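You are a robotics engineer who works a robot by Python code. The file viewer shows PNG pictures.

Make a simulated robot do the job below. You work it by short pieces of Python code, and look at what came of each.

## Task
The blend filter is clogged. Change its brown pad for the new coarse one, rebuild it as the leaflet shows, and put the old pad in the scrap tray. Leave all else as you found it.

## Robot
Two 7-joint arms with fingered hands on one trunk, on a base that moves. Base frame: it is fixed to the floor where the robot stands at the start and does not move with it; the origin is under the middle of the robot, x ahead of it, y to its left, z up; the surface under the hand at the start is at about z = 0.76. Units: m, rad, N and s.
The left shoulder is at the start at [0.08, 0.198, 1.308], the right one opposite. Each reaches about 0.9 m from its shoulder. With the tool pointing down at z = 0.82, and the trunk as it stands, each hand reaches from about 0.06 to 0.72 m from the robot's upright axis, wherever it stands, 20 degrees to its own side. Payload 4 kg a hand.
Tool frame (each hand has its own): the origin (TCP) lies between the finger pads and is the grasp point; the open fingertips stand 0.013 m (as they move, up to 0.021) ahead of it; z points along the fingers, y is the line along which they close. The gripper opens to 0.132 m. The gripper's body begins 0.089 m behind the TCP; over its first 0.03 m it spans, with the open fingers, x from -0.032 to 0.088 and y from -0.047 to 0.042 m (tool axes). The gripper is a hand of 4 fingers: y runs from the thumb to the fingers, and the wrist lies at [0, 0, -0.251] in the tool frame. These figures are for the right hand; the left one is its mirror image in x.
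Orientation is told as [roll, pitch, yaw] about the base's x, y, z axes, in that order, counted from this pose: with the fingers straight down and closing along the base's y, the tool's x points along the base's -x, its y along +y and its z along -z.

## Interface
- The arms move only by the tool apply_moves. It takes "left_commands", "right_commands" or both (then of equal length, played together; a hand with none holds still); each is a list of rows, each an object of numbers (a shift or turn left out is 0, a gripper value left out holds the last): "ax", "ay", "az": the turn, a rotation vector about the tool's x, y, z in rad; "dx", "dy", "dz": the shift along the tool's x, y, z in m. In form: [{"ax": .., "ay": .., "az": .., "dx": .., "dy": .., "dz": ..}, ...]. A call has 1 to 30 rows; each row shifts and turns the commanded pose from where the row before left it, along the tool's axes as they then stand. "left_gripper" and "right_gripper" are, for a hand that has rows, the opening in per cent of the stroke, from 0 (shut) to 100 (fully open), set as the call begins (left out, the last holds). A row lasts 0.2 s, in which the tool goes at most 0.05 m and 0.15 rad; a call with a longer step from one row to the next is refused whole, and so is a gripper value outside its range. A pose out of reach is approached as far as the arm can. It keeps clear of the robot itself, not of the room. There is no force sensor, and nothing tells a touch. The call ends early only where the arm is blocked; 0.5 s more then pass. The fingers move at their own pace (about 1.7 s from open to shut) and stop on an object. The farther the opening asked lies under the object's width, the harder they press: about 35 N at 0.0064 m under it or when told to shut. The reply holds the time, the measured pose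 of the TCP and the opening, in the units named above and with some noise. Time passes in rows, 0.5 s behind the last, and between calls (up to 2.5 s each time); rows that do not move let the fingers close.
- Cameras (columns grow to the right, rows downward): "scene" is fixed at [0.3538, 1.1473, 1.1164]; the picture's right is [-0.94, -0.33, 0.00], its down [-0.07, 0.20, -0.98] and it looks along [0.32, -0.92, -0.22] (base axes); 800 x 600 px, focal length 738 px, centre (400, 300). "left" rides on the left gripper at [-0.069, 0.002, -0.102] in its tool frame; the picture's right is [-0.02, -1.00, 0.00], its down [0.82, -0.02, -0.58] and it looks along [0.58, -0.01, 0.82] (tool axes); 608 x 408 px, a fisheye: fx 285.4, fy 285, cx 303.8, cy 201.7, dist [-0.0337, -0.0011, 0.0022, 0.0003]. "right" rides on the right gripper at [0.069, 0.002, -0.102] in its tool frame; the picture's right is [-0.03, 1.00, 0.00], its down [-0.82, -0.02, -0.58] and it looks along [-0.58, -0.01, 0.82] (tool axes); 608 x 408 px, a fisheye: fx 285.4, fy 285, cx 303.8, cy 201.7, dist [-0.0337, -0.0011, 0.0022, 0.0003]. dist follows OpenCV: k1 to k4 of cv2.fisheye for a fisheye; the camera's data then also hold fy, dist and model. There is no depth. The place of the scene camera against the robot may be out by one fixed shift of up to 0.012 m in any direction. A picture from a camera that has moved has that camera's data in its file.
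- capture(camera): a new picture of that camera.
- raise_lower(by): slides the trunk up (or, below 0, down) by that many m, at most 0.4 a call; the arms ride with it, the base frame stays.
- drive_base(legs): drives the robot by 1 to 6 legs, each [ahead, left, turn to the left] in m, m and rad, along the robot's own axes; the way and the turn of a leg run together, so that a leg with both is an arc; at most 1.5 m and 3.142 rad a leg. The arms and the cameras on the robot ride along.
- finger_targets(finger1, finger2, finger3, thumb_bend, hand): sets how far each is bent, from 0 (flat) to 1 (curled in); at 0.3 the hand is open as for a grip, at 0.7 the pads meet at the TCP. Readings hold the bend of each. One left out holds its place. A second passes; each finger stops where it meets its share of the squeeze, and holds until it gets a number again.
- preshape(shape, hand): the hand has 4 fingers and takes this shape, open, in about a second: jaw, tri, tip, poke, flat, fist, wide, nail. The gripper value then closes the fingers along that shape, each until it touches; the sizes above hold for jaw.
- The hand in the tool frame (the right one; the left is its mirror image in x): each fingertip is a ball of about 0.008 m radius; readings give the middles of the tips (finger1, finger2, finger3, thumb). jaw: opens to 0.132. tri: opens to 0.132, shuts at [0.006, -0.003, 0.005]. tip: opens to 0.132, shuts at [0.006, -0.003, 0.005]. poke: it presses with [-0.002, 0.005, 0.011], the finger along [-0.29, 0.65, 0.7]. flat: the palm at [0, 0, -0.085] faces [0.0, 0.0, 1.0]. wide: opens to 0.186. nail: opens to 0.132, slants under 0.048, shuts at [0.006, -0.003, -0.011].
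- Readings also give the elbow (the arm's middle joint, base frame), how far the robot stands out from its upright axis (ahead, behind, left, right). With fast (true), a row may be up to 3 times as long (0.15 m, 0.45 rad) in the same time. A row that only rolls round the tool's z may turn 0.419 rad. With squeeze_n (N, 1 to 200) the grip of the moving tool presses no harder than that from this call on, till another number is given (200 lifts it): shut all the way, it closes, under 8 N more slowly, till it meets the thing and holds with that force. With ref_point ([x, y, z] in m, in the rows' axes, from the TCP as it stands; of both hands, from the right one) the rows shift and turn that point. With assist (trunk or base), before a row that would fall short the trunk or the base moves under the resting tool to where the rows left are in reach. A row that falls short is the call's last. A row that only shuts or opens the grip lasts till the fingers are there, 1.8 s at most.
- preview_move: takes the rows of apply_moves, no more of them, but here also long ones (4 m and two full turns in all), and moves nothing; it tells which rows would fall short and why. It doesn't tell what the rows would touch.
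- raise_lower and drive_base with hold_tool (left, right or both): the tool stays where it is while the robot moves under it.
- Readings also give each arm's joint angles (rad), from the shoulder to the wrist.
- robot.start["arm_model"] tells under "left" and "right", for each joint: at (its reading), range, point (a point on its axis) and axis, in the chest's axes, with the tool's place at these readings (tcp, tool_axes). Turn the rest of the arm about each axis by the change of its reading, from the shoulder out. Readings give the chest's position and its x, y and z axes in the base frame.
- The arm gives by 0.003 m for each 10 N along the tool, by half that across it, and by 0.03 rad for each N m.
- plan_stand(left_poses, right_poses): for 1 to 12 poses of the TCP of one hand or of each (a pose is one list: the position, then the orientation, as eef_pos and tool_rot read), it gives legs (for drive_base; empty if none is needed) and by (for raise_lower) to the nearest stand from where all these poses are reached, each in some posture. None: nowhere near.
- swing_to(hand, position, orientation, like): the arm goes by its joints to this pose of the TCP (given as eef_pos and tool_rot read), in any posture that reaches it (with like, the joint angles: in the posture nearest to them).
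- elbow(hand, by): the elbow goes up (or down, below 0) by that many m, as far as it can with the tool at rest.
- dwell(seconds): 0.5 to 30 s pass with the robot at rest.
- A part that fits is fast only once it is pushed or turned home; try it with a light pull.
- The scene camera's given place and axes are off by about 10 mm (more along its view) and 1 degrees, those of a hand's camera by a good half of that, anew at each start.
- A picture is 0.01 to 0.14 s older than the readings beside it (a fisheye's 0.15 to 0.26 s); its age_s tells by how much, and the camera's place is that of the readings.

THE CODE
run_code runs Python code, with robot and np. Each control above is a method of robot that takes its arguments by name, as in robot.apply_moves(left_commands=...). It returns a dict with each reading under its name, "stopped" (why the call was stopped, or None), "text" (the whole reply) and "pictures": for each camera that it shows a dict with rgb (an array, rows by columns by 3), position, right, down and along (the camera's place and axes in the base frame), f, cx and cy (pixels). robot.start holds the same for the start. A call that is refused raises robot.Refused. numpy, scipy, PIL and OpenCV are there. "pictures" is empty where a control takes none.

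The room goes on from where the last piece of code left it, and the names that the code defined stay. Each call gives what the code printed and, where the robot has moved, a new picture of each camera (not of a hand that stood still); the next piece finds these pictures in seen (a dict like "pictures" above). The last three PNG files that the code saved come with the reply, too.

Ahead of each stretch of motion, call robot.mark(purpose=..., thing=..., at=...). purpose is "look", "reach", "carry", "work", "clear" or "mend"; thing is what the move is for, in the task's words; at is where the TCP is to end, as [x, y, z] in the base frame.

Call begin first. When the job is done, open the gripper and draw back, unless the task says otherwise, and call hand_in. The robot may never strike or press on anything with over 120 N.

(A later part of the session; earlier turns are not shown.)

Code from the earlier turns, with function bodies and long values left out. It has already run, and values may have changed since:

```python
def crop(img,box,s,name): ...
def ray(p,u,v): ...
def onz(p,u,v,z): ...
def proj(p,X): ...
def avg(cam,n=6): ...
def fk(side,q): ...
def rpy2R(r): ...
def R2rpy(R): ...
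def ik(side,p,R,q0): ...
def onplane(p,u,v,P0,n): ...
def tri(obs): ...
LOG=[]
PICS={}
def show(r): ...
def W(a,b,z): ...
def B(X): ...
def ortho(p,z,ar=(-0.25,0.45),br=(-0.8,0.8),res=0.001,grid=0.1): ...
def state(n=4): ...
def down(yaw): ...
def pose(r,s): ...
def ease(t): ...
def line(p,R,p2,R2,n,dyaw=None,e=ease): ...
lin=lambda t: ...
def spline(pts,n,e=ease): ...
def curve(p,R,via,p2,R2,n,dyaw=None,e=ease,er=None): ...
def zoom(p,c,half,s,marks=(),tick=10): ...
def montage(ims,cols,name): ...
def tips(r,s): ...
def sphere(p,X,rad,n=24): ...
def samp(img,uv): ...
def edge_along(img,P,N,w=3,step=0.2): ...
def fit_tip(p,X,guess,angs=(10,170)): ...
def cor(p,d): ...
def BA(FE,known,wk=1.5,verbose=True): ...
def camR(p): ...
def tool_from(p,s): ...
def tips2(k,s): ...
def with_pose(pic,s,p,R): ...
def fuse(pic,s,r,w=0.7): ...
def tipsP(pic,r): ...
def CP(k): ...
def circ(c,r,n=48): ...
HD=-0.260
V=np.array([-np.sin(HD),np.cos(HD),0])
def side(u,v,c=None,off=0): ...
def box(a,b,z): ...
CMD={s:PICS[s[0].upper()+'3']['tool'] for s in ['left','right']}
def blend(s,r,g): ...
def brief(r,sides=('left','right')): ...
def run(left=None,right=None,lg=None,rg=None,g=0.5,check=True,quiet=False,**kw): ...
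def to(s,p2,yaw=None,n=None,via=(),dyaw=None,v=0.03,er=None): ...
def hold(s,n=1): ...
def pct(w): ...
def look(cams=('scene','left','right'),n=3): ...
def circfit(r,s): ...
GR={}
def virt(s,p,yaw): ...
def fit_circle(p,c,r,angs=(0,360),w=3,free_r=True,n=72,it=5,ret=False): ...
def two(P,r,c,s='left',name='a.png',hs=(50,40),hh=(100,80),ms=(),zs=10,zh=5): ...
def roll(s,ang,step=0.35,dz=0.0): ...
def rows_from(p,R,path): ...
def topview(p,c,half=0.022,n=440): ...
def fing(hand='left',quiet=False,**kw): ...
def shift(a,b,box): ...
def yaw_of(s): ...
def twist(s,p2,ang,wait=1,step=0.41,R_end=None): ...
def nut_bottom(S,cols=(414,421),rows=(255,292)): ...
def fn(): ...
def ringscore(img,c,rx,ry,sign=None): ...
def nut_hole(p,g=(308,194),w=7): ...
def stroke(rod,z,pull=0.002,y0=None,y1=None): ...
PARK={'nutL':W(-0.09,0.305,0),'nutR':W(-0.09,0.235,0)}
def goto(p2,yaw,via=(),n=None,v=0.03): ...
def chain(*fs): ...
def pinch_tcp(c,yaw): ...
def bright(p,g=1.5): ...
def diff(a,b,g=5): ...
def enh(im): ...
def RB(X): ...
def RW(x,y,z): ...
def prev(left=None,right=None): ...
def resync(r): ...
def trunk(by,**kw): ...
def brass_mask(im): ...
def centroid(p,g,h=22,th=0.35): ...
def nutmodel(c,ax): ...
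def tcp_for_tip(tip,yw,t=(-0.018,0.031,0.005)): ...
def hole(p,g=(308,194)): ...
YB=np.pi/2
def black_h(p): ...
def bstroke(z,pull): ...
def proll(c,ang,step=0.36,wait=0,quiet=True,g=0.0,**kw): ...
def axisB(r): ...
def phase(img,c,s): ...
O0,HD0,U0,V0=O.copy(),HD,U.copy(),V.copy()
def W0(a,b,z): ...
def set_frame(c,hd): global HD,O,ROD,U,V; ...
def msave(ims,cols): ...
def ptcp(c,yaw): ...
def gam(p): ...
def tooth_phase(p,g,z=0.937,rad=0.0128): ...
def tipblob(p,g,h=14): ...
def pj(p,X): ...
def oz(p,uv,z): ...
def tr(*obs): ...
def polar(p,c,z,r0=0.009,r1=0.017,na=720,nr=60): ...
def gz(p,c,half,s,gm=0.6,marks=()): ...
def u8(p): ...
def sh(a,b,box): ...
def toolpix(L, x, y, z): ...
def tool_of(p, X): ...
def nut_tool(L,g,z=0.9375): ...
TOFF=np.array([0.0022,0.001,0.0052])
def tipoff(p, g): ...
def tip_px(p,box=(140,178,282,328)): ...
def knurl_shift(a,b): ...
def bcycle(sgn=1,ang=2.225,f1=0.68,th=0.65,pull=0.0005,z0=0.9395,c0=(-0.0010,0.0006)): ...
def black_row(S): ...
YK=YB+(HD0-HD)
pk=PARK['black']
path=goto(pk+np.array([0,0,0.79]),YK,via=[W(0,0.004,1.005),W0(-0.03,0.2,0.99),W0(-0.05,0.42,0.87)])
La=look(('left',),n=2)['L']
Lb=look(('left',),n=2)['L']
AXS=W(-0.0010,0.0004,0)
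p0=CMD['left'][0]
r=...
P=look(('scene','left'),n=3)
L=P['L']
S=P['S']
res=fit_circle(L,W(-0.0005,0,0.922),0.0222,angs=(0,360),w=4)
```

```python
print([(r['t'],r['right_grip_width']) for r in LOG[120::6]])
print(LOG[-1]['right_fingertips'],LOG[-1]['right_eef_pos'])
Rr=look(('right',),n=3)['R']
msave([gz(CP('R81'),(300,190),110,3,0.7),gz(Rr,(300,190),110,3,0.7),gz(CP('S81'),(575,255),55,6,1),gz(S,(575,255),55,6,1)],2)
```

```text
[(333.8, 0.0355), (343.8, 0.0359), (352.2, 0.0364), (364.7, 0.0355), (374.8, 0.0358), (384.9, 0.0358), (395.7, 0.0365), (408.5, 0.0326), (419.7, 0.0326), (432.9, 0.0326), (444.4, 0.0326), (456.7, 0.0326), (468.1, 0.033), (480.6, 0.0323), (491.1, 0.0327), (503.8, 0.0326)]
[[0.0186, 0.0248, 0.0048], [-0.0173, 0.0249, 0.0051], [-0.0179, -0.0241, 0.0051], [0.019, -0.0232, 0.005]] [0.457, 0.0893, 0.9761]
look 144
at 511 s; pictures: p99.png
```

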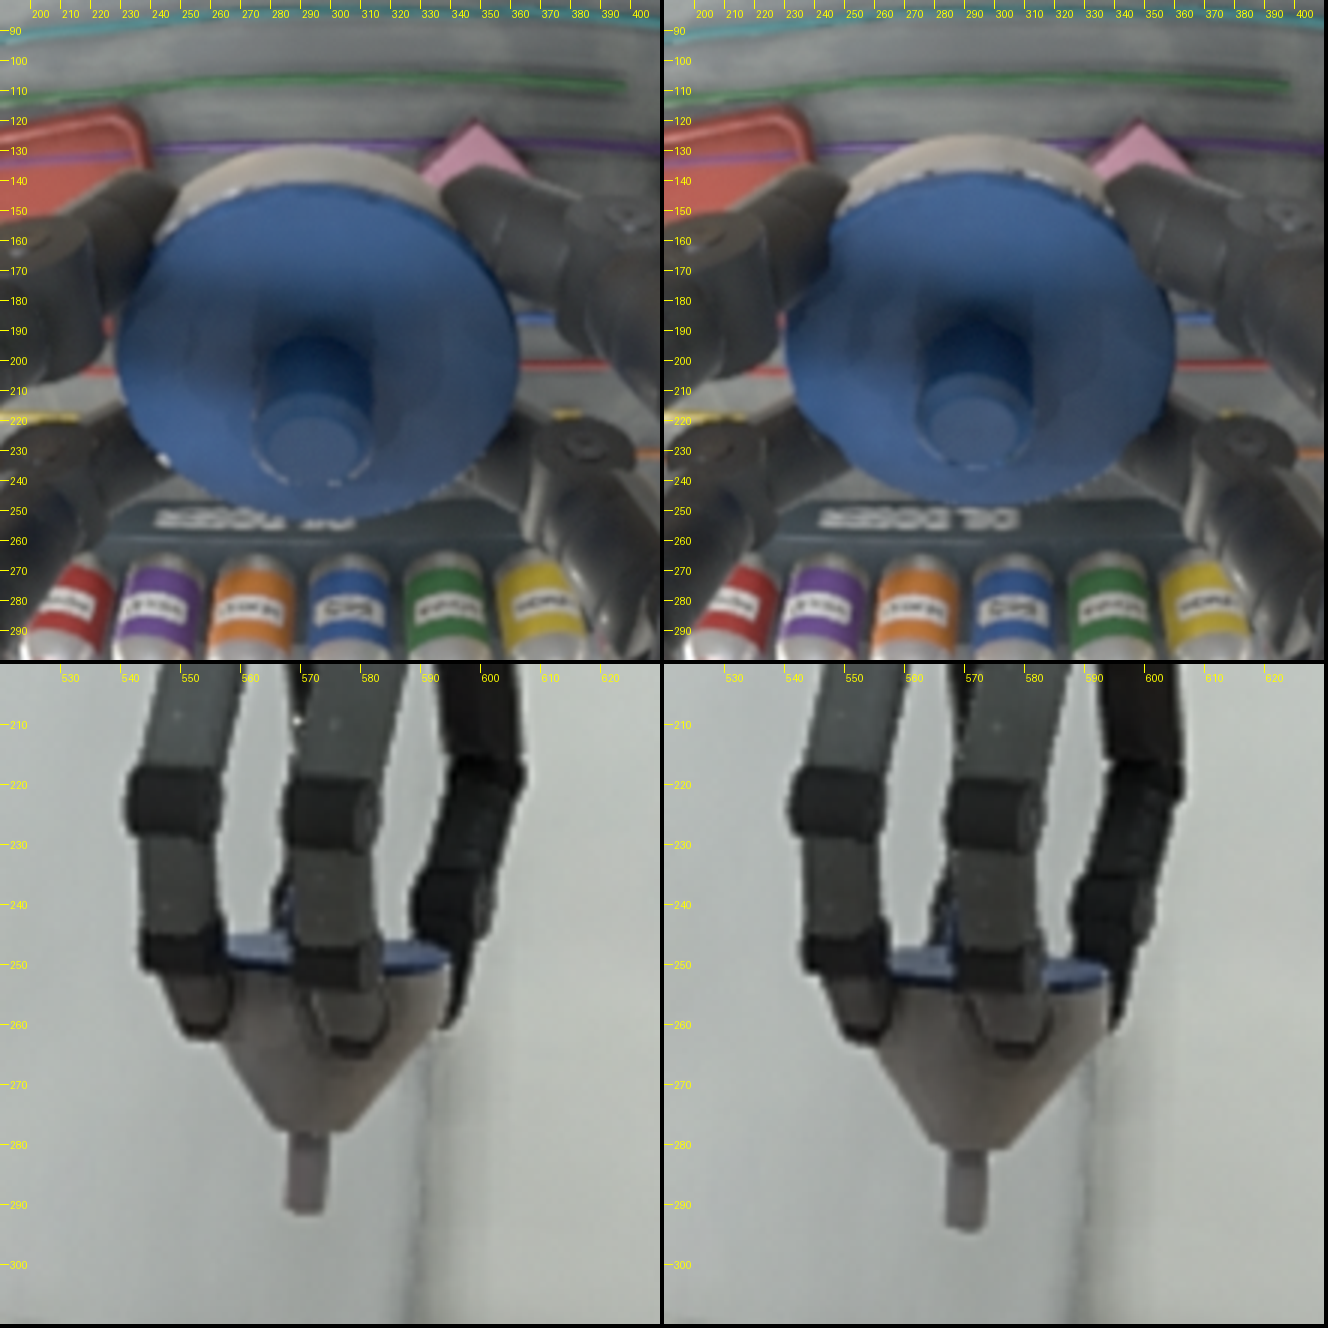

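```python
ref=CP('S81')
for k in [k for k in PICS if k[0]=='S' and int(k[1:])>=71][::2]:
    p=CP(k)
    a=sh(ref,p,(552,268,590,300)); b=sh(ref,p,(535,205,612,232))
    print(k,a,b,round(float(a[1]-b[1]),2),end=' | ')
```

```text
S71 [-0.4  -0.07] [-0.18 -0.39] 0.32 | S73 [-0.35 -0.13] [-0.16 -0.39] 0.26 | S75 [-0.29 -0.19] [-0.18 -0.01] -0.18 | S77 [-0.32  0.1 ] [-0.12  0.03] 0.07 | S79 [-0.4   0.28] [-0.36  0.22] 0.06 | S81 [-0.    0.02] [-0.  0.] 0.02 | S83 [-0.4   0.17] [-0.4   0.13] 0.04 | S85 [-0.05  0.19] [0.04 0.29] -0.1 | S87 [-0.26  0.17] [-0.19  0.04] 0.13 | S89 [-0.86  0.35] [-0.84  0.3 ] 0.05 | S91 [-0.98  0.3 ] [-1.    0.19] 0.11 | S93 [-0.73  0.27] [-0.63  0.15] 0.12 | S95 [-0.28  0.17] [-0.15  0.03] 0.14 | S97 [-0.15  0.11] [-0.06  0.05] 0.06 | S99 [-0.3   0.22] [-0.23  0.13] 0.09 | S101 [ 0.25 -0.  ] [0.48 0.01] -0.01 | S104 [-0.18  0.08] [-0.18  0.06] 0.02 | S106 [ 2.5  -0.84] [ 2.88 -0.97] 0.13 | S108 [-0.22  0.09] [-0.22  0.03] 0.06 | S110 [-0.3   0.12] [-0.26  0.02] 0.1 | S112 [-0.26  0.24] [-0.32  0.17] 0.07 | S116 [-0.64  2.78] [-0.37  0.27] 2.51 | S120 [-0.64  2.78] [-0.4   0.33] 2.45 | S123 [-0.33  2.59] [-0.07  0.27] 2.32 | S127 [-0.44  2.69] [-0.18  0.2 ] 2.49 | S131 [-0.54  2.68] [-0.22  0.2 ] 2.48 | S135 [-0.38  2.68] [-0.23  0.25] 2.43 | S138 [-0.47  2.71] [-0.17  0.32] 2.39 | S140 [-0.67  2.65] [-0.64  1.39] 1.26 |
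at 511 s; pictures: none, as the robot has not moved
```

```python
AXS=W(-0.0014,0.0012,0)
r=run(left=chain(lambda:goto(AXS+np.array([0,0,0.9180]),YB,n=4),lambda:hold('left',2)))
P=look(('scene','left'),n=3);L=P['L'];S=P['S']
res=fit_circle(L,W(-0.0015,0.001,0.922),0.022,angs=(0,360),w=4); print(B(res[0]),res[1:],tool_of(L,res[0])+TOFF)
p_,R_=pose(r,'left')
tp=[p_+R_@np.array(v) for v in r['left_fingertips']]
msave([gz(L,(306,195),80,5,0.7,marks=[pj(L,res[0])]),gz(S,(428,320),35,12,0.8,marks=[pj(S,x) for x in tp])],2)
```

```text
t 512.7 stopped None
left B [-0.0017  0.0032  0.9182] err [-0.0003  0.002   0.0002] tilt [ 0.002 -0.003] yaw 1.568 roterr [ 0.003  0.002 -0.003] w 0.0437 j [-0.298, 0.082, 0.545, 1.225, 2.267, 2.346, -0.478]
   tips [[-0.0183, 0.0285, 0.004], [0.0183, 0.0284, 0.0048], [0.0176, -0.0289, 0.0055], [-0.019, -0.0297, 0.0055]] [0.57, 0.57, 0.57, 0.56]
look 145
[-0.00129027  0.00079564  0.922     ] (np.float64(0.02224212412478292), 0.2838035351354734) [ 0.00200009 -0.00020739 -0.00432724]
at 513 s; pictures: scene, left, p100.png
```

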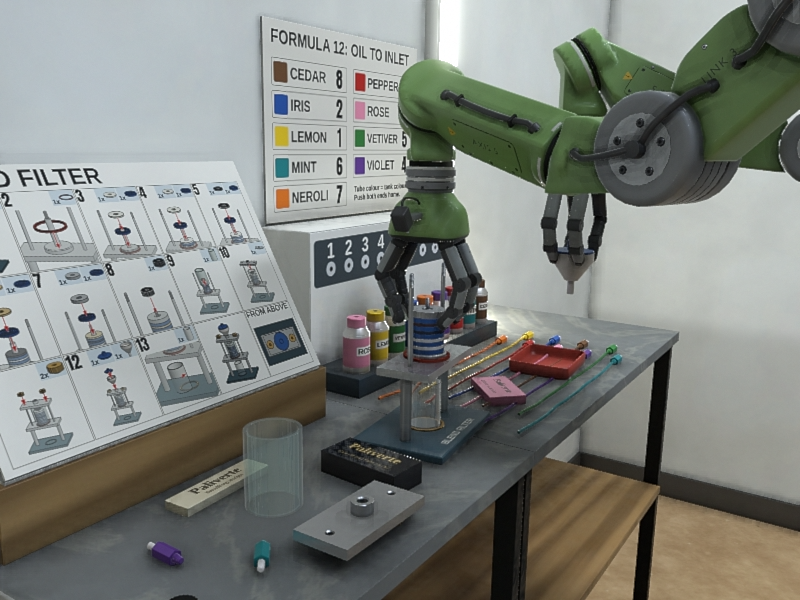

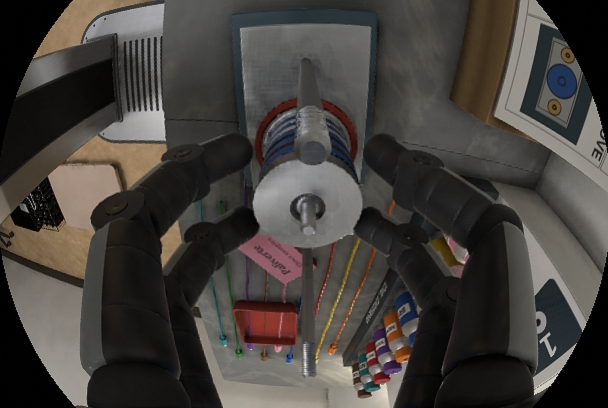

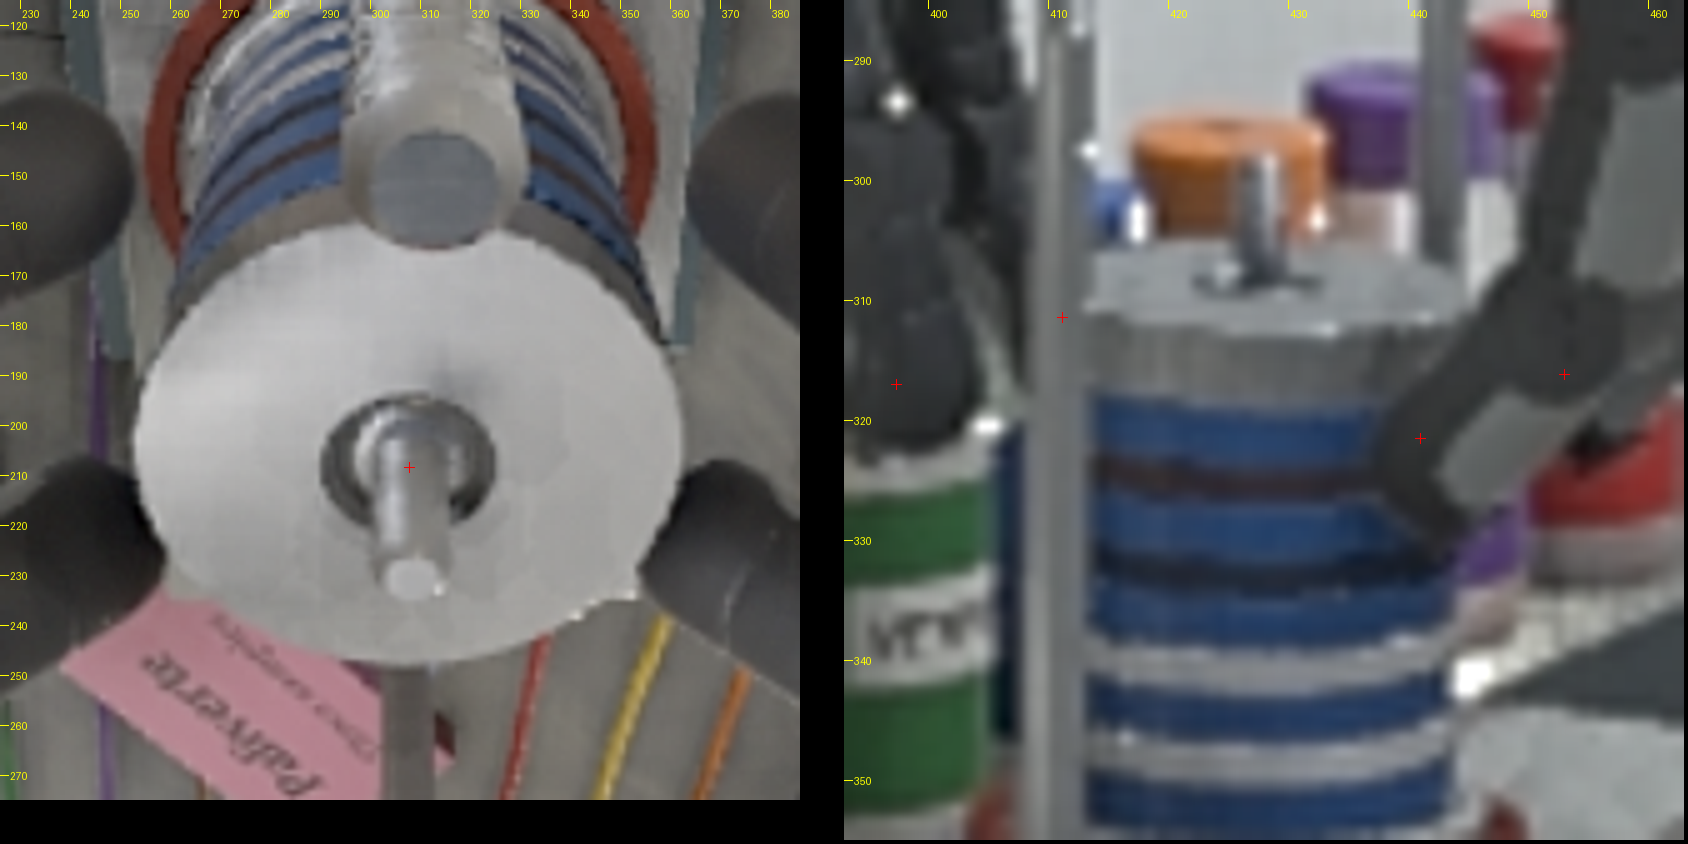

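```python
AXS=W(-0.0013,0.0006,0)
r=run(left=goto(AXS+np.array([0,0,0.9203]),YB,n=1),g=0.0)
r=run(left=hold('left',5),lg=0,g=0.0)
GR['disc']=np.array(r['left_eef_pos'])
robot.mark(purpose="carry", thing="grey disc and blue spacer", at=[float(AXS[0]),float(AXS[1]),0.93])
r=run(left=chain(lambda:goto(AXS+np.array([0,0,0.929]),YB,n=3),lambda:hold('left',1)),g=0.0)
P=look(('scene','left'),n=3);L=P['L'];S=P['S']
print(sh(CP('S82'),S,(375,345,470,385)))
msave([gz(L,(306,195),80,5,0.7),gz(S,(428,320),35,12,0.8)],2)
```

```text
t 513.3 stopped None
left B [-0.0021 -0.0002  0.9208] err [-0.0008 -0.0008  0.0005] tilt [ 0.    -0.003] yaw 1.568 roterr [ 0.003 -0.    -0.003] w 0.0437 j [-0.304, 0.082, 0.548, 1.225, 2.262, 2.353, -0.48]
   tips [[-0.0183, 0.0285, 0.004], [0.0183, 0.0284, 0.0048], [0.0176, -0.0289, 0.0055], [-0.019, -0.0297, 0.0055]] [0.57, 0.57, 0.57, 0.56]
t 515.3 stopped None
left B [-0.0021 -0.0001  0.921 ] err [-0.0008 -0.0007  0.0007] tilt [ 0.    -0.003] yaw 1.568 roterr [ 0.003 -0.    -0.003] w 0.0274 j [-0.304, 0.084, 0.548, 1.223, 2.264, 2.351, -0.478]
   tips [[-0.0179, 0.0196, 0.0042], [0.0179, 0.0183, 0.0041], [0.0189, -0.0189, 0.0045], [-0.0185, -0.0211, 0.0038]] [0.63, 0.64, 0.63, 0.61]
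t 516.2 stopped None
left B [-0.0017 -0.0014  0.9284] err [-0.0004 -0.002  -0.0006] tilt [ 0.    -0.003] yaw 1.568 roterr [ 0.003 -0.    -0.003] w 0.027 j [-0.302, 0.08, 0.572, 1.222, 2.238, 2.388, -0.504]
   tips [[-0.0179, 0.0196, 0.0042], [0.0179, 0.0163, 0.0035], [0.0189, -0.0189, 0.0045], [-0.0188, -0.02, 0.0038]] [0.63, 0.65, 0.64, 0.62]
look 146
[0.02 0.13]
at 516 s; pictures: scene, left, p101.png
```

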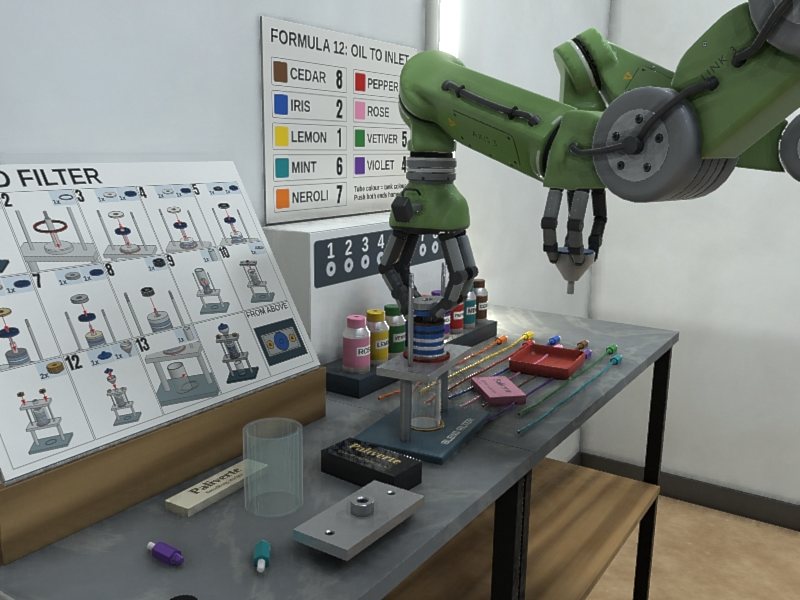

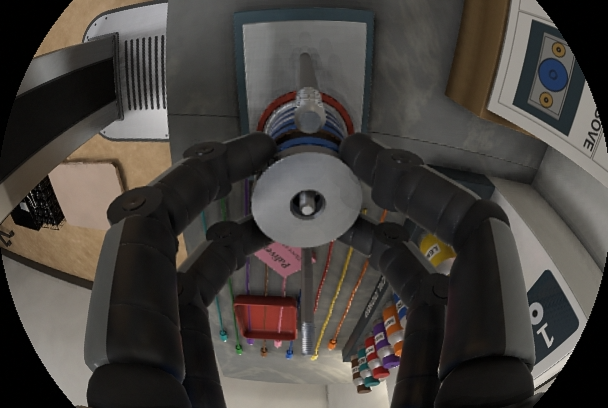

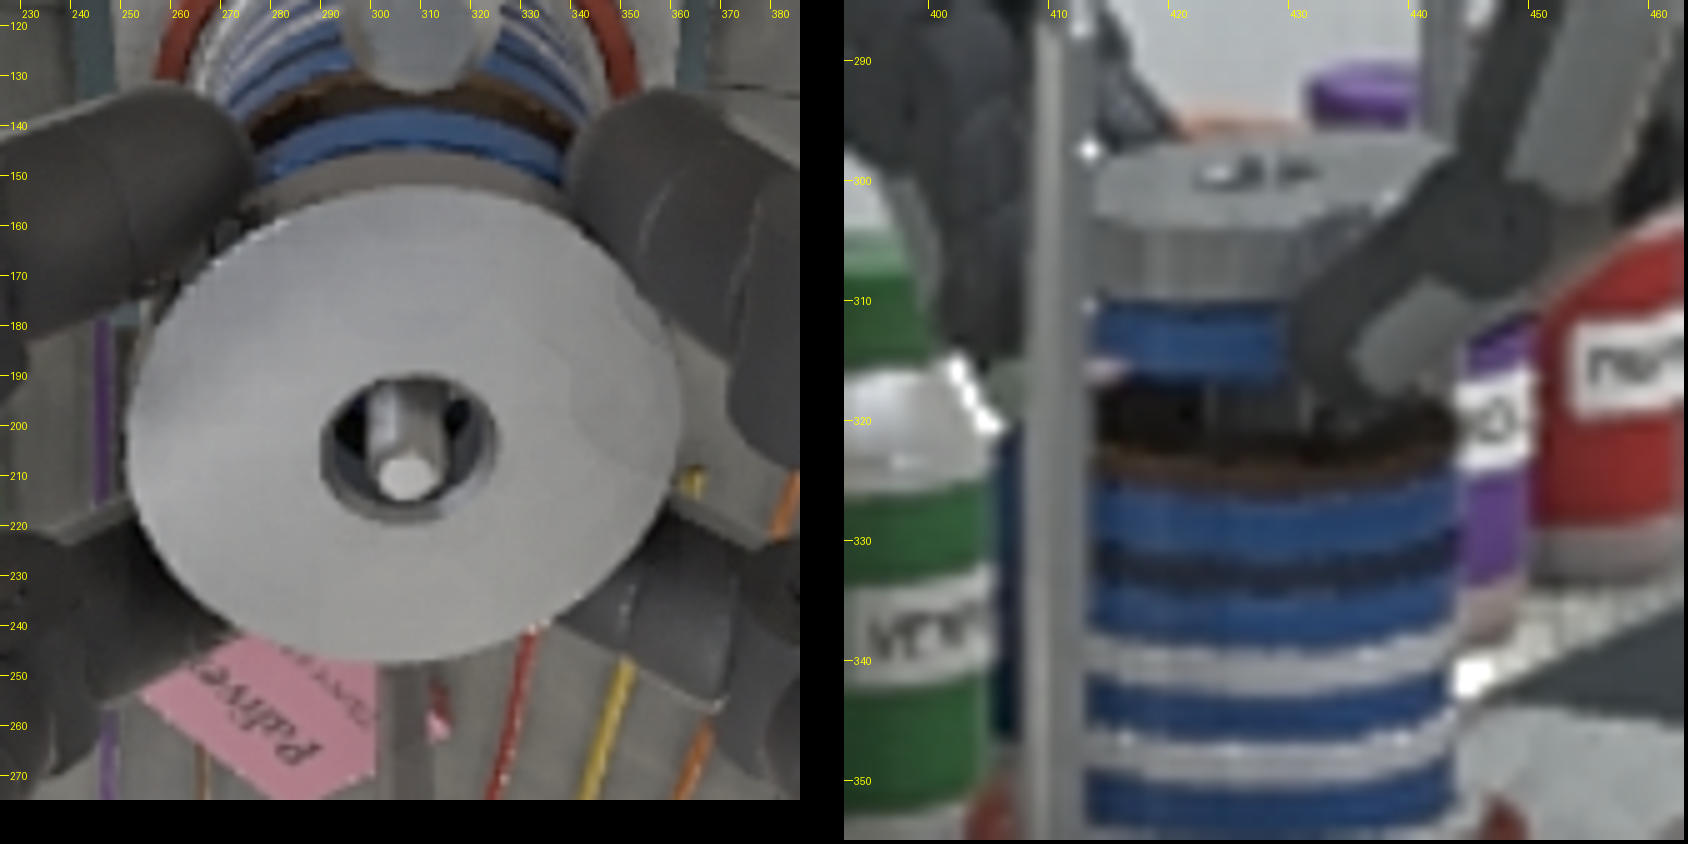

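```python
AXS=W(-0.0013,0.0014,0)
r=run(left=chain(lambda:goto(AXS+np.array([0,0,0.941]),YB,n=3),lambda:hold('left',2)),g=0.0)
P=look(('scene','left'),n=3);L2=P['L'];S2=P['S']
msave([gz(L,(306,195),80,5,0.7),gz(L2,(306,195),80,5,0.7),gz(S2,(428,305),33,12,0.8)],3)
```

```text
t 517.3 stopped None
left B [-0.0007  0.0003  0.942 ] err [ 0.0006 -0.0011  0.001 ] tilt [ 0.    -0.003] yaw 1.568 roterr [ 0.003 -0.    -0.003] w 0.0269 j [-0.302, 0.072, 0.613, 1.218, 2.199, 2.44, -0.545]
   tips [[-0.0176, 0.0186, 0.0042], [0.0179, 0.0163, 0.0035], [0.0189, -0.0189, 0.0045], [-0.0188, -0.02, 0.0038]] [0.63, 0.65, 0.64, 0.62]
look 147
at 517 s; pictures: scene, left
```

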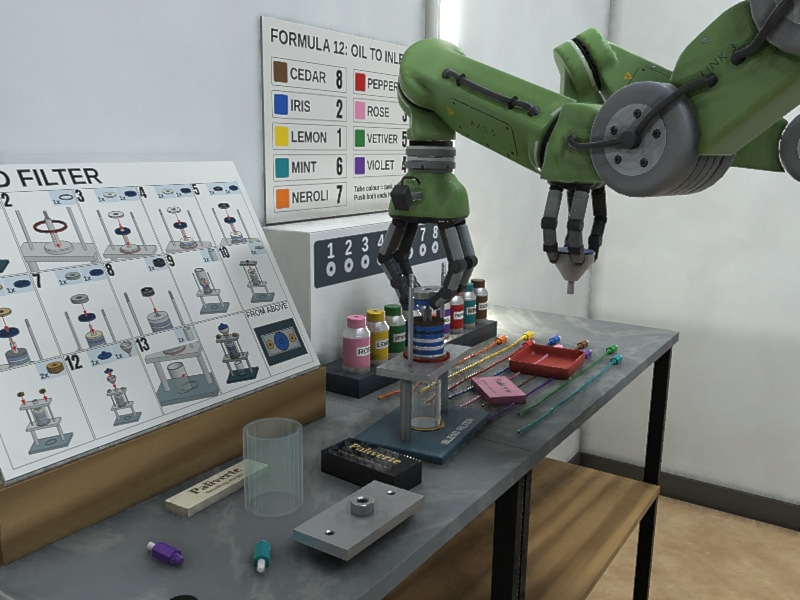

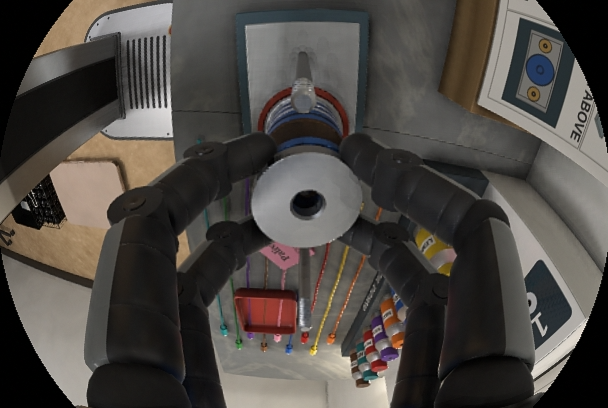

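View /workdir/runs/start0/p102.png

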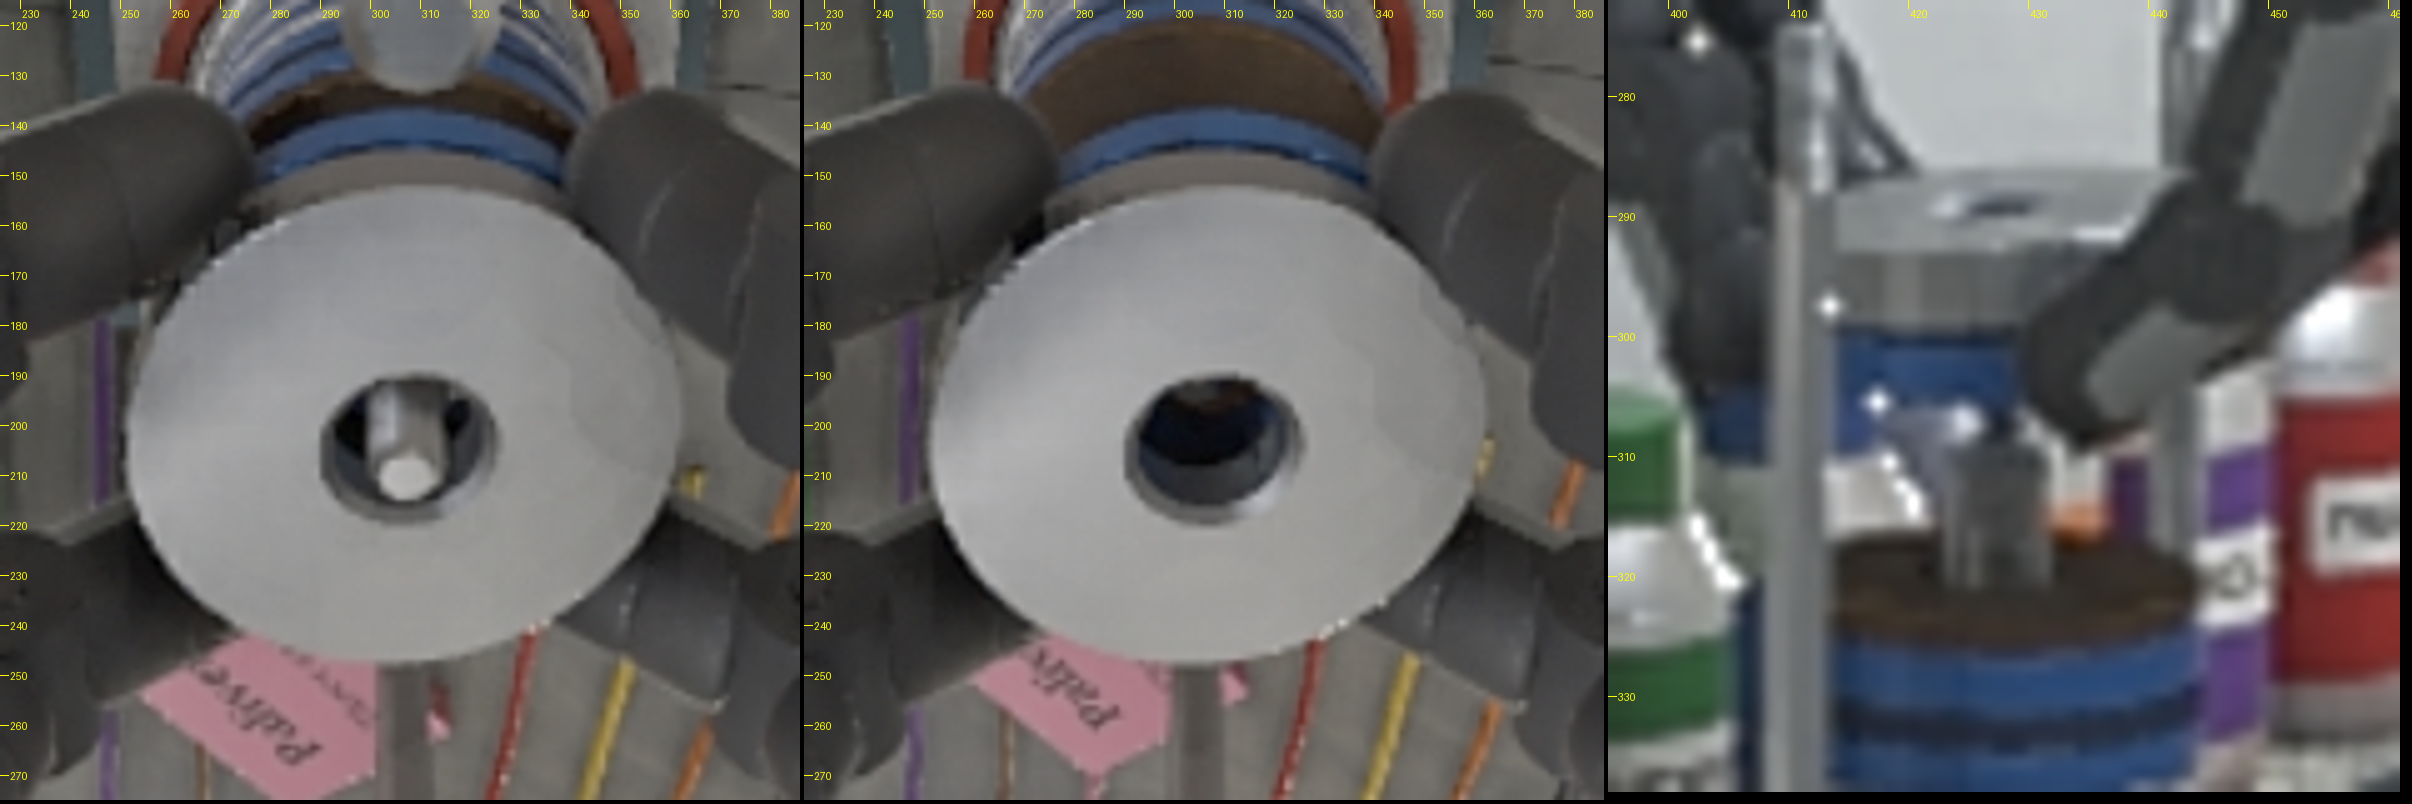

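```python
c0=PARK['plate']+np.array([0,0,0.794-PARK['plate'][2]])
print(B(c0),pj(S2,c0),pj(CP('L142'),c0),pj(CP('L140'),c0))
msave([gz(S2,(362,502),25,12,1,marks=[pj(S2,c0)]),gz(CP('L142'),(266,380),25,12,0.8,marks=[pj(CP('L142'),c0)]),gz(CP('L65'),(306,200),100,3,0.8,marks=[pj(CP('L65'),c0)])],3)
```

```text
[-0.06187481  0.25943784  0.794     ] [364.44200373 504.68467547] [263.65266746 382.29912541] [264.24231518 367.44502839]
at 517 s; pictures: p103.png
```

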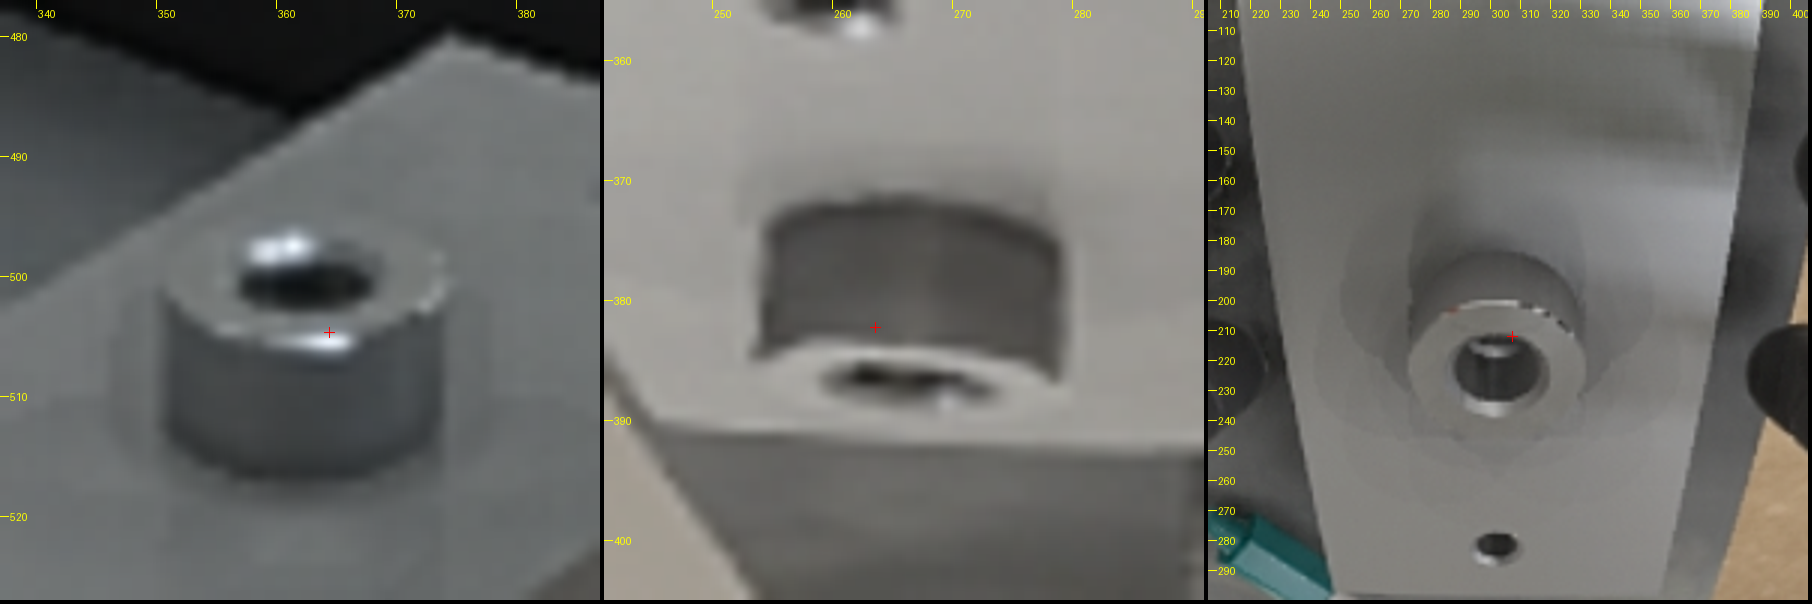

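```python
t=tr((S2,(362.4,500.4)),(CP('L142'),(266.3,387.0)),(CP('L65'),(302,223.5)))
print(B(t[0]),t[1])
SOCK=t[0].copy(); PARK['sock']=SOCK
robot.mark(purpose="carry", thing="grey disc and blue spacer", at=[float(SOCK[0]),float(SOCK[1]),float(SOCK[2]+0.012)])
path=goto(SOCK+np.array([0,0,0.026]),YK,via=[AXS+np.array([0,0,0.975]),W(-0.005,0.012,1.008),W(-0.04,0.14,0.99),np.array([SOCK[0],SOCK[1],0.885])],v=0.024)
print(len(path))
r=run(left=path+[path[-1]])
P=look(('scene','left'),n=3);L3=P['L'];S3=P['S']
msave([gz(L3,(306,195),80,5,0.7),gz(S3,(362,485),50,8,0.8,marks=[pj(S3,SOCK)])],2)
```

```text
[-0.05965578  0.26042468  0.79868433] [array([-0.5, -0.5]), array([-0.7, -0.3]), array([-0.2, -0.9])]
18
t 521.5 stopped None
left B [-0.0594  0.2602  0.8234] err [ 0.0003 -0.0002 -0.0013] tilt [0.003 0.002] yaw 1.455 roterr [-0.001  0.003  0.003] w 0.0269 j [0.335, -0.213, 0.574, 1.265, 2.484, 1.995, -1.014]
   tips [[-0.0181, 0.0195, 0.0038], [0.0179, 0.0163, 0.0035], [0.0189, -0.0189, 0.0045], [-0.0188, -0.02, 0.0038]] [0.64, 0.65, 0.64, 0.62]
look 148
at 522 s; pictures: scene, left, p104.png
```

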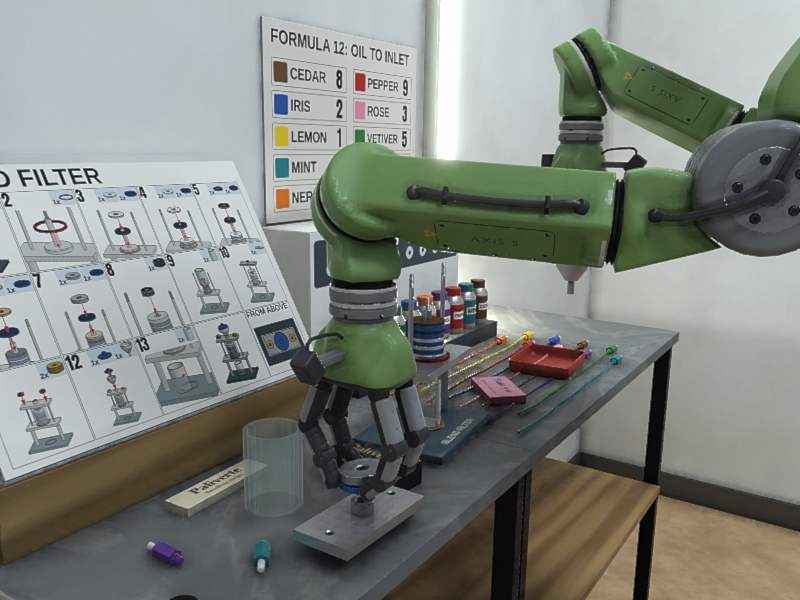

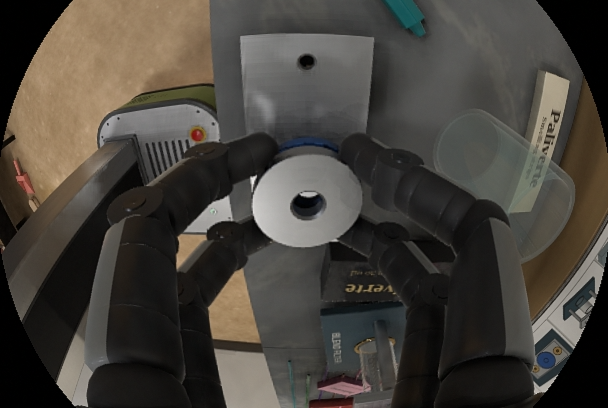

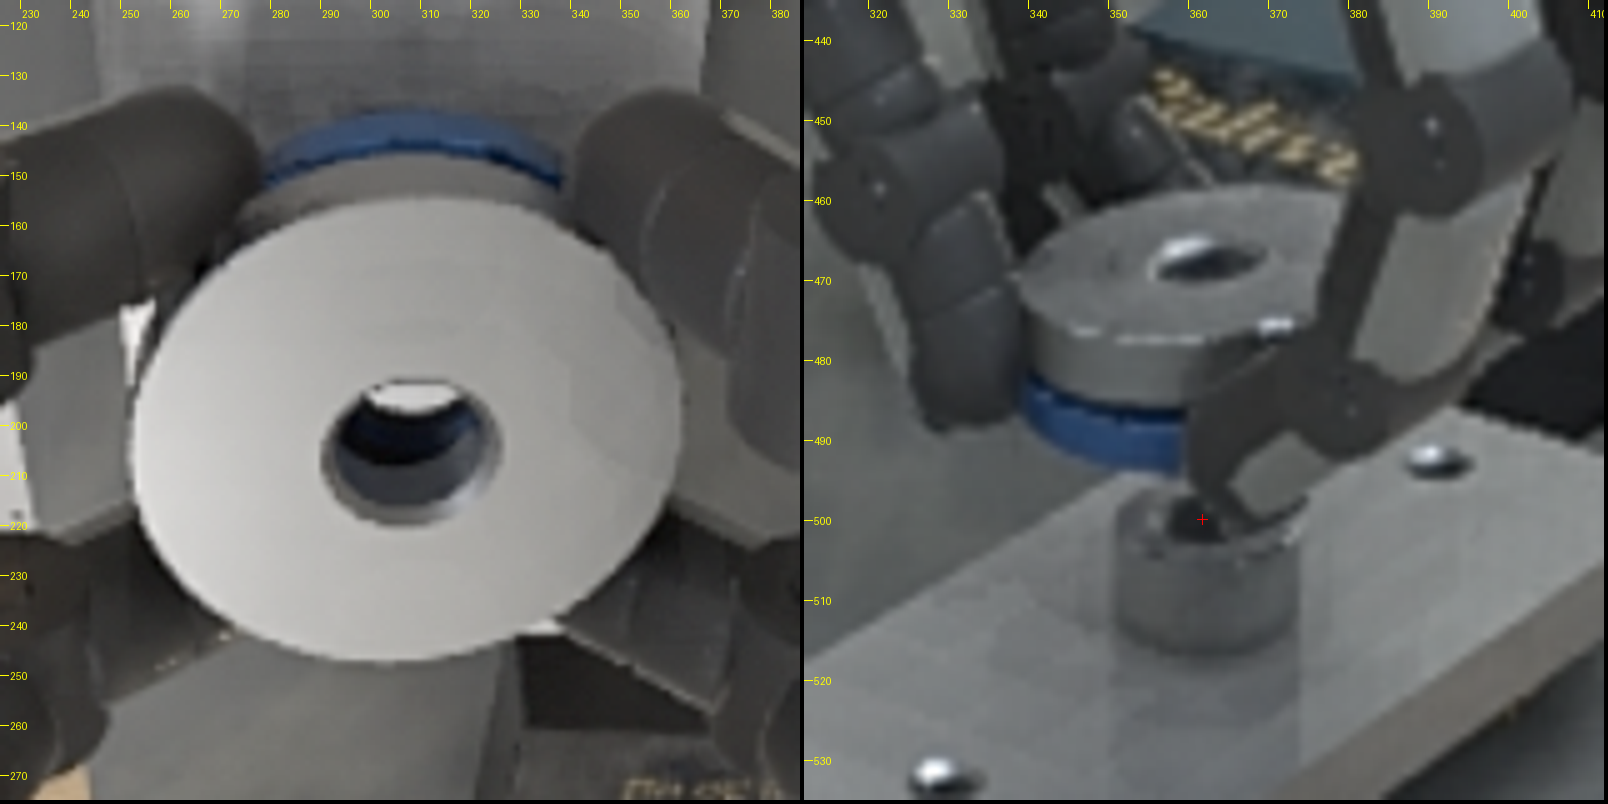

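```python
p_,R_=pose(r,'left')
def ring(p,c,rad,n=48): return [pj(p,np.array(c)+rad*np.array([np.cos(a),np.sin(a),0])) for a in np.linspace(0,2*np.pi,n,endpoint=False)]
for dz in (0.008,0.010,0.012):
    q=np.array(ring(S3,p_-np.array([0,0,dz]),0.022,200)); print(dz,q[:,1].max(),q[:,0].min())
h=oz(L3,(306.7,61.5),0.7865); print('plate hole',B(h),B(h)-B(SOCK))
t=tr((L3,(307.5,205)),(S3,(362.5,467.5))); print('disc top centre',B(t[0]),t[1],B(t[0])-B(p_))
msave([gz(L3,(306,61),25,12,0.7,marks=[pj(L3,SOCK+0.048*(W0(0,1,0)-W0(0,0,0))-np.array([0,0,0.012]))])],1)
```

```text
0.008 494.15017740569283 337.8011245053339
0.01 496.22465472031615 337.79985235333413
0.012 498.296495547419 337.7985817710495
plate hole [-0.05407066  0.30989755  0.7865    ] [ 0.00558512  0.04947287 -0.01218433]
disc top centre [-0.05959011  0.26087945  0.83054889] [array([-1.1,  1.6]), array([-0.7,  0.4])] [-0.00020856  0.00065129  0.00714889]
at 522 s; pictures: p105.png
```

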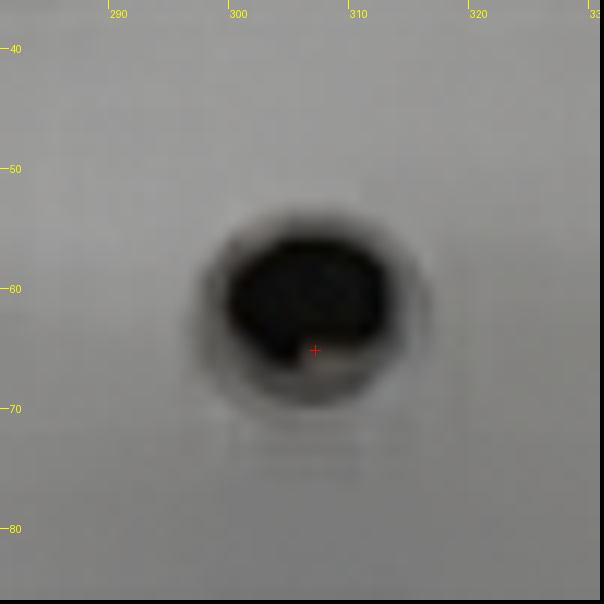

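```python
SK=SOCK+0.001*V
r=run(left=chain(lambda:goto(SK+np.array([0,0,0.0068]),YK,n=4),lambda:hold('left',1)),g=0.0)
GR['disc_park']=(np.array(r['left_eef_pos']),YK)
robot.mark(purpose="clear", thing="grey disc and blue spacer", at=[float(SK[0]),float(SK[1]),0.86])
r=run(left=hold('left',3),lg=pct(0.043),g=0.0)
P=look(('scene','left'),n=3);L=P['L'];S=P['S']
msave([gz(L,(306,195),80,5,0.7),gz(S,(362,490),50,8,0.8,marks=[pj(S,SOCK)])],2)
```

```text
t 522.7 stopped None
left B [-0.0582  0.2608  0.8083] err [ 0.0014 -0.0006  0.0028] tilt [-0.007 -0.004] yaw 1.444 roterr [ 0.002 -0.008 -0.008] w 0.027 j [0.339, -0.188, 0.531, 1.241, 2.522, 1.918, -0.984]
   tips [[-0.0181, 0.0195, 0.0038], [0.0179, 0.0163, 0.0035], [0.0189, -0.0189, 0.0045], [-0.0188, -0.02, 0.0038]] [0.64, 0.65, 0.64, 0.62]
t 524.4 stopped None
left B [-0.0584  0.2611  0.8066] err [ 0.0013 -0.0003  0.0011] tilt [-0.005 -0.002] yaw 1.444 roterr [ 0.001 -0.005 -0.008] w 0.0442 j [0.34, -0.19, 0.529, 1.241, 2.524, 1.915, -0.984]
   tips [[-0.018, 0.0302, 0.0052], [0.0184, 0.0289, 0.0049], [0.0177, -0.0297, 0.0046], [-0.0183, -0.0295, 0.0047]] [0.57, 0.57, 0.57, 0.57]
look 149
at 524 s; pictures: scene, left, p106.png
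```

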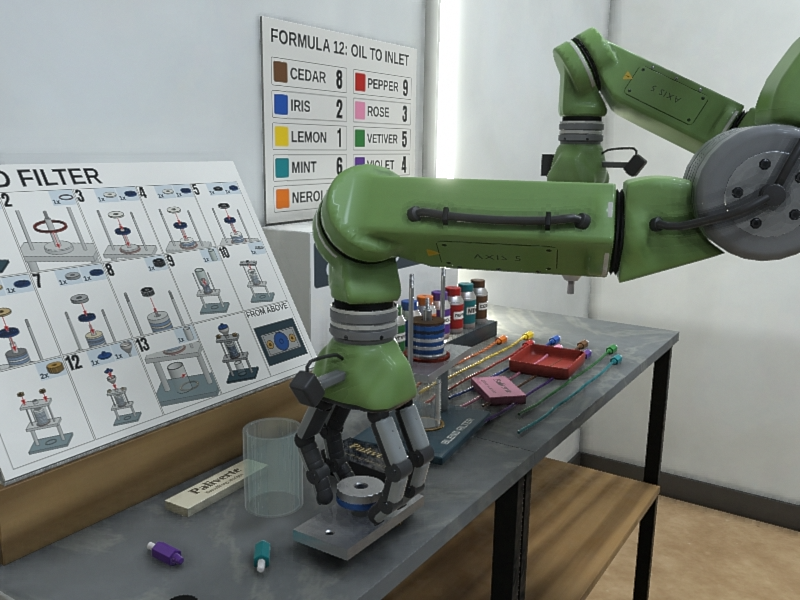

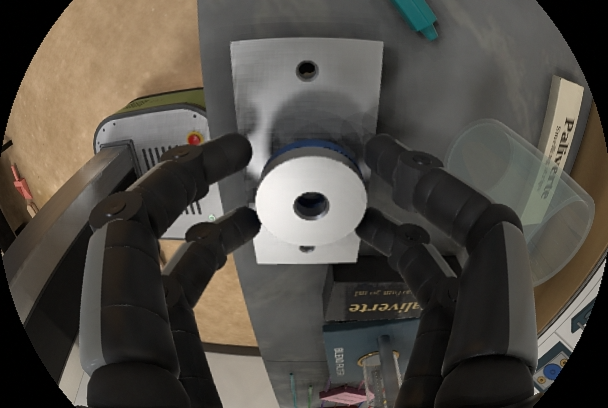

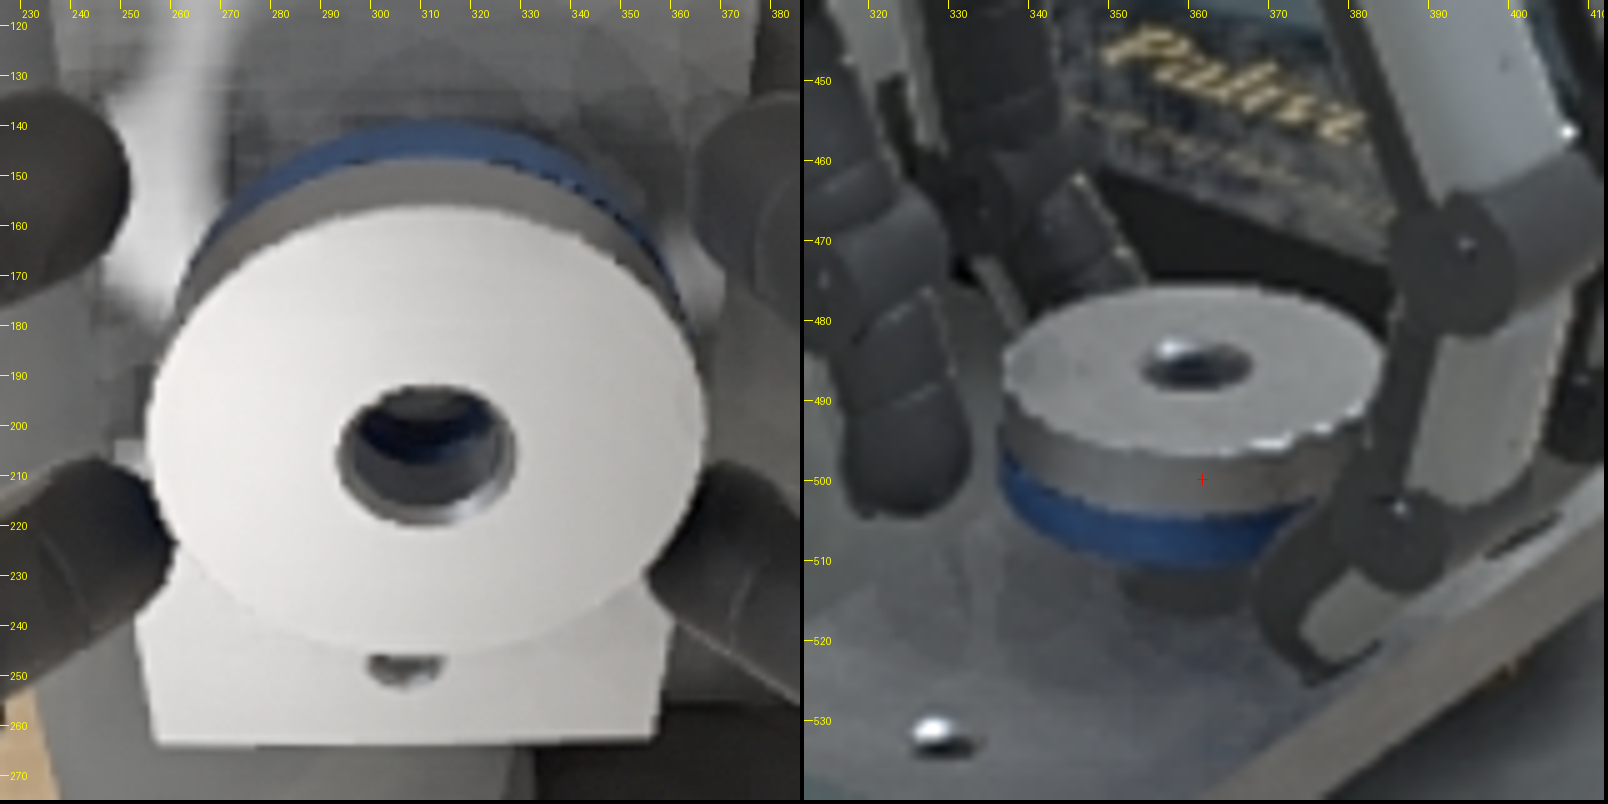

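```python
res=fit_circle(L,oz(L,(311.3,206),0.8117),0.022,angs=(0,360),w=4); print(B(res[0]),res[1:])
PARK['disc']=res[0].copy()
AXS=W(-0.0013,0.0010,0)
robot.mark(purpose="reach", thing="brown pad", at=[float(AXS[0]),float(AXS[1]),0.916])
p0=CMD['left'][0]
path=chain(lambda:goto(AXS+np.array([0,0,0.925]),YB,via=[p0+np.array([0,0,0.04]),p0+np.array([0,0,0.10]),W(-0.03,0.13,0.995),W(-0.002,0.008,1.008),AXS+np.array([0,0,0.97])]),lambda:hold('left',1))
r=run(left=path,squeeze_n=9)
P=look(('scene','left'),n=3);L=P['L'];S=P['S']
res=fit_circle(L,W(-0.0015,0.001,0.9091),0.022,angs=(0,360),w=4); print(B(res[0]),res[1:],tool_of(L,res[0])+TOFF)
msave([gz(L,(306,180),80,5,0.7,marks=[pj(L,res[0])]),gz(S,(428,320),35,12,0.8)],2)
```

```text
[-0.05682317  0.26057304  0.8117    ] (np.float64(0.022089194954036433), 0.26006886076546465)
t 528.2 stopped None
left B [-0.0006 -0.0002  0.9276] err [ 0.0007 -0.0012  0.0026] tilt [-0.001 -0.001] yaw 1.561 roterr [ 0.001 -0.001 -0.009] w 0.0442 j [-0.304, 0.07, 0.579, 1.21, 2.26, 2.356, -0.487]
   tips [[-0.018, 0.0302, 0.0052], [0.0184, 0.0289, 0.0049], [0.0177, -0.0297, 0.0046], [-0.0178, -0.0292, 0.005]] [0.57, 0.57, 0.57, 0.57]
look 150
[0.00005109 0.00122738 0.9091    ] (np.float64(0.022498103250508838), 0.4072234291061328) [-0.00177848 -0.00066667  0.01792327]
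at 528 s; pictures: scene, left, p107.png
```

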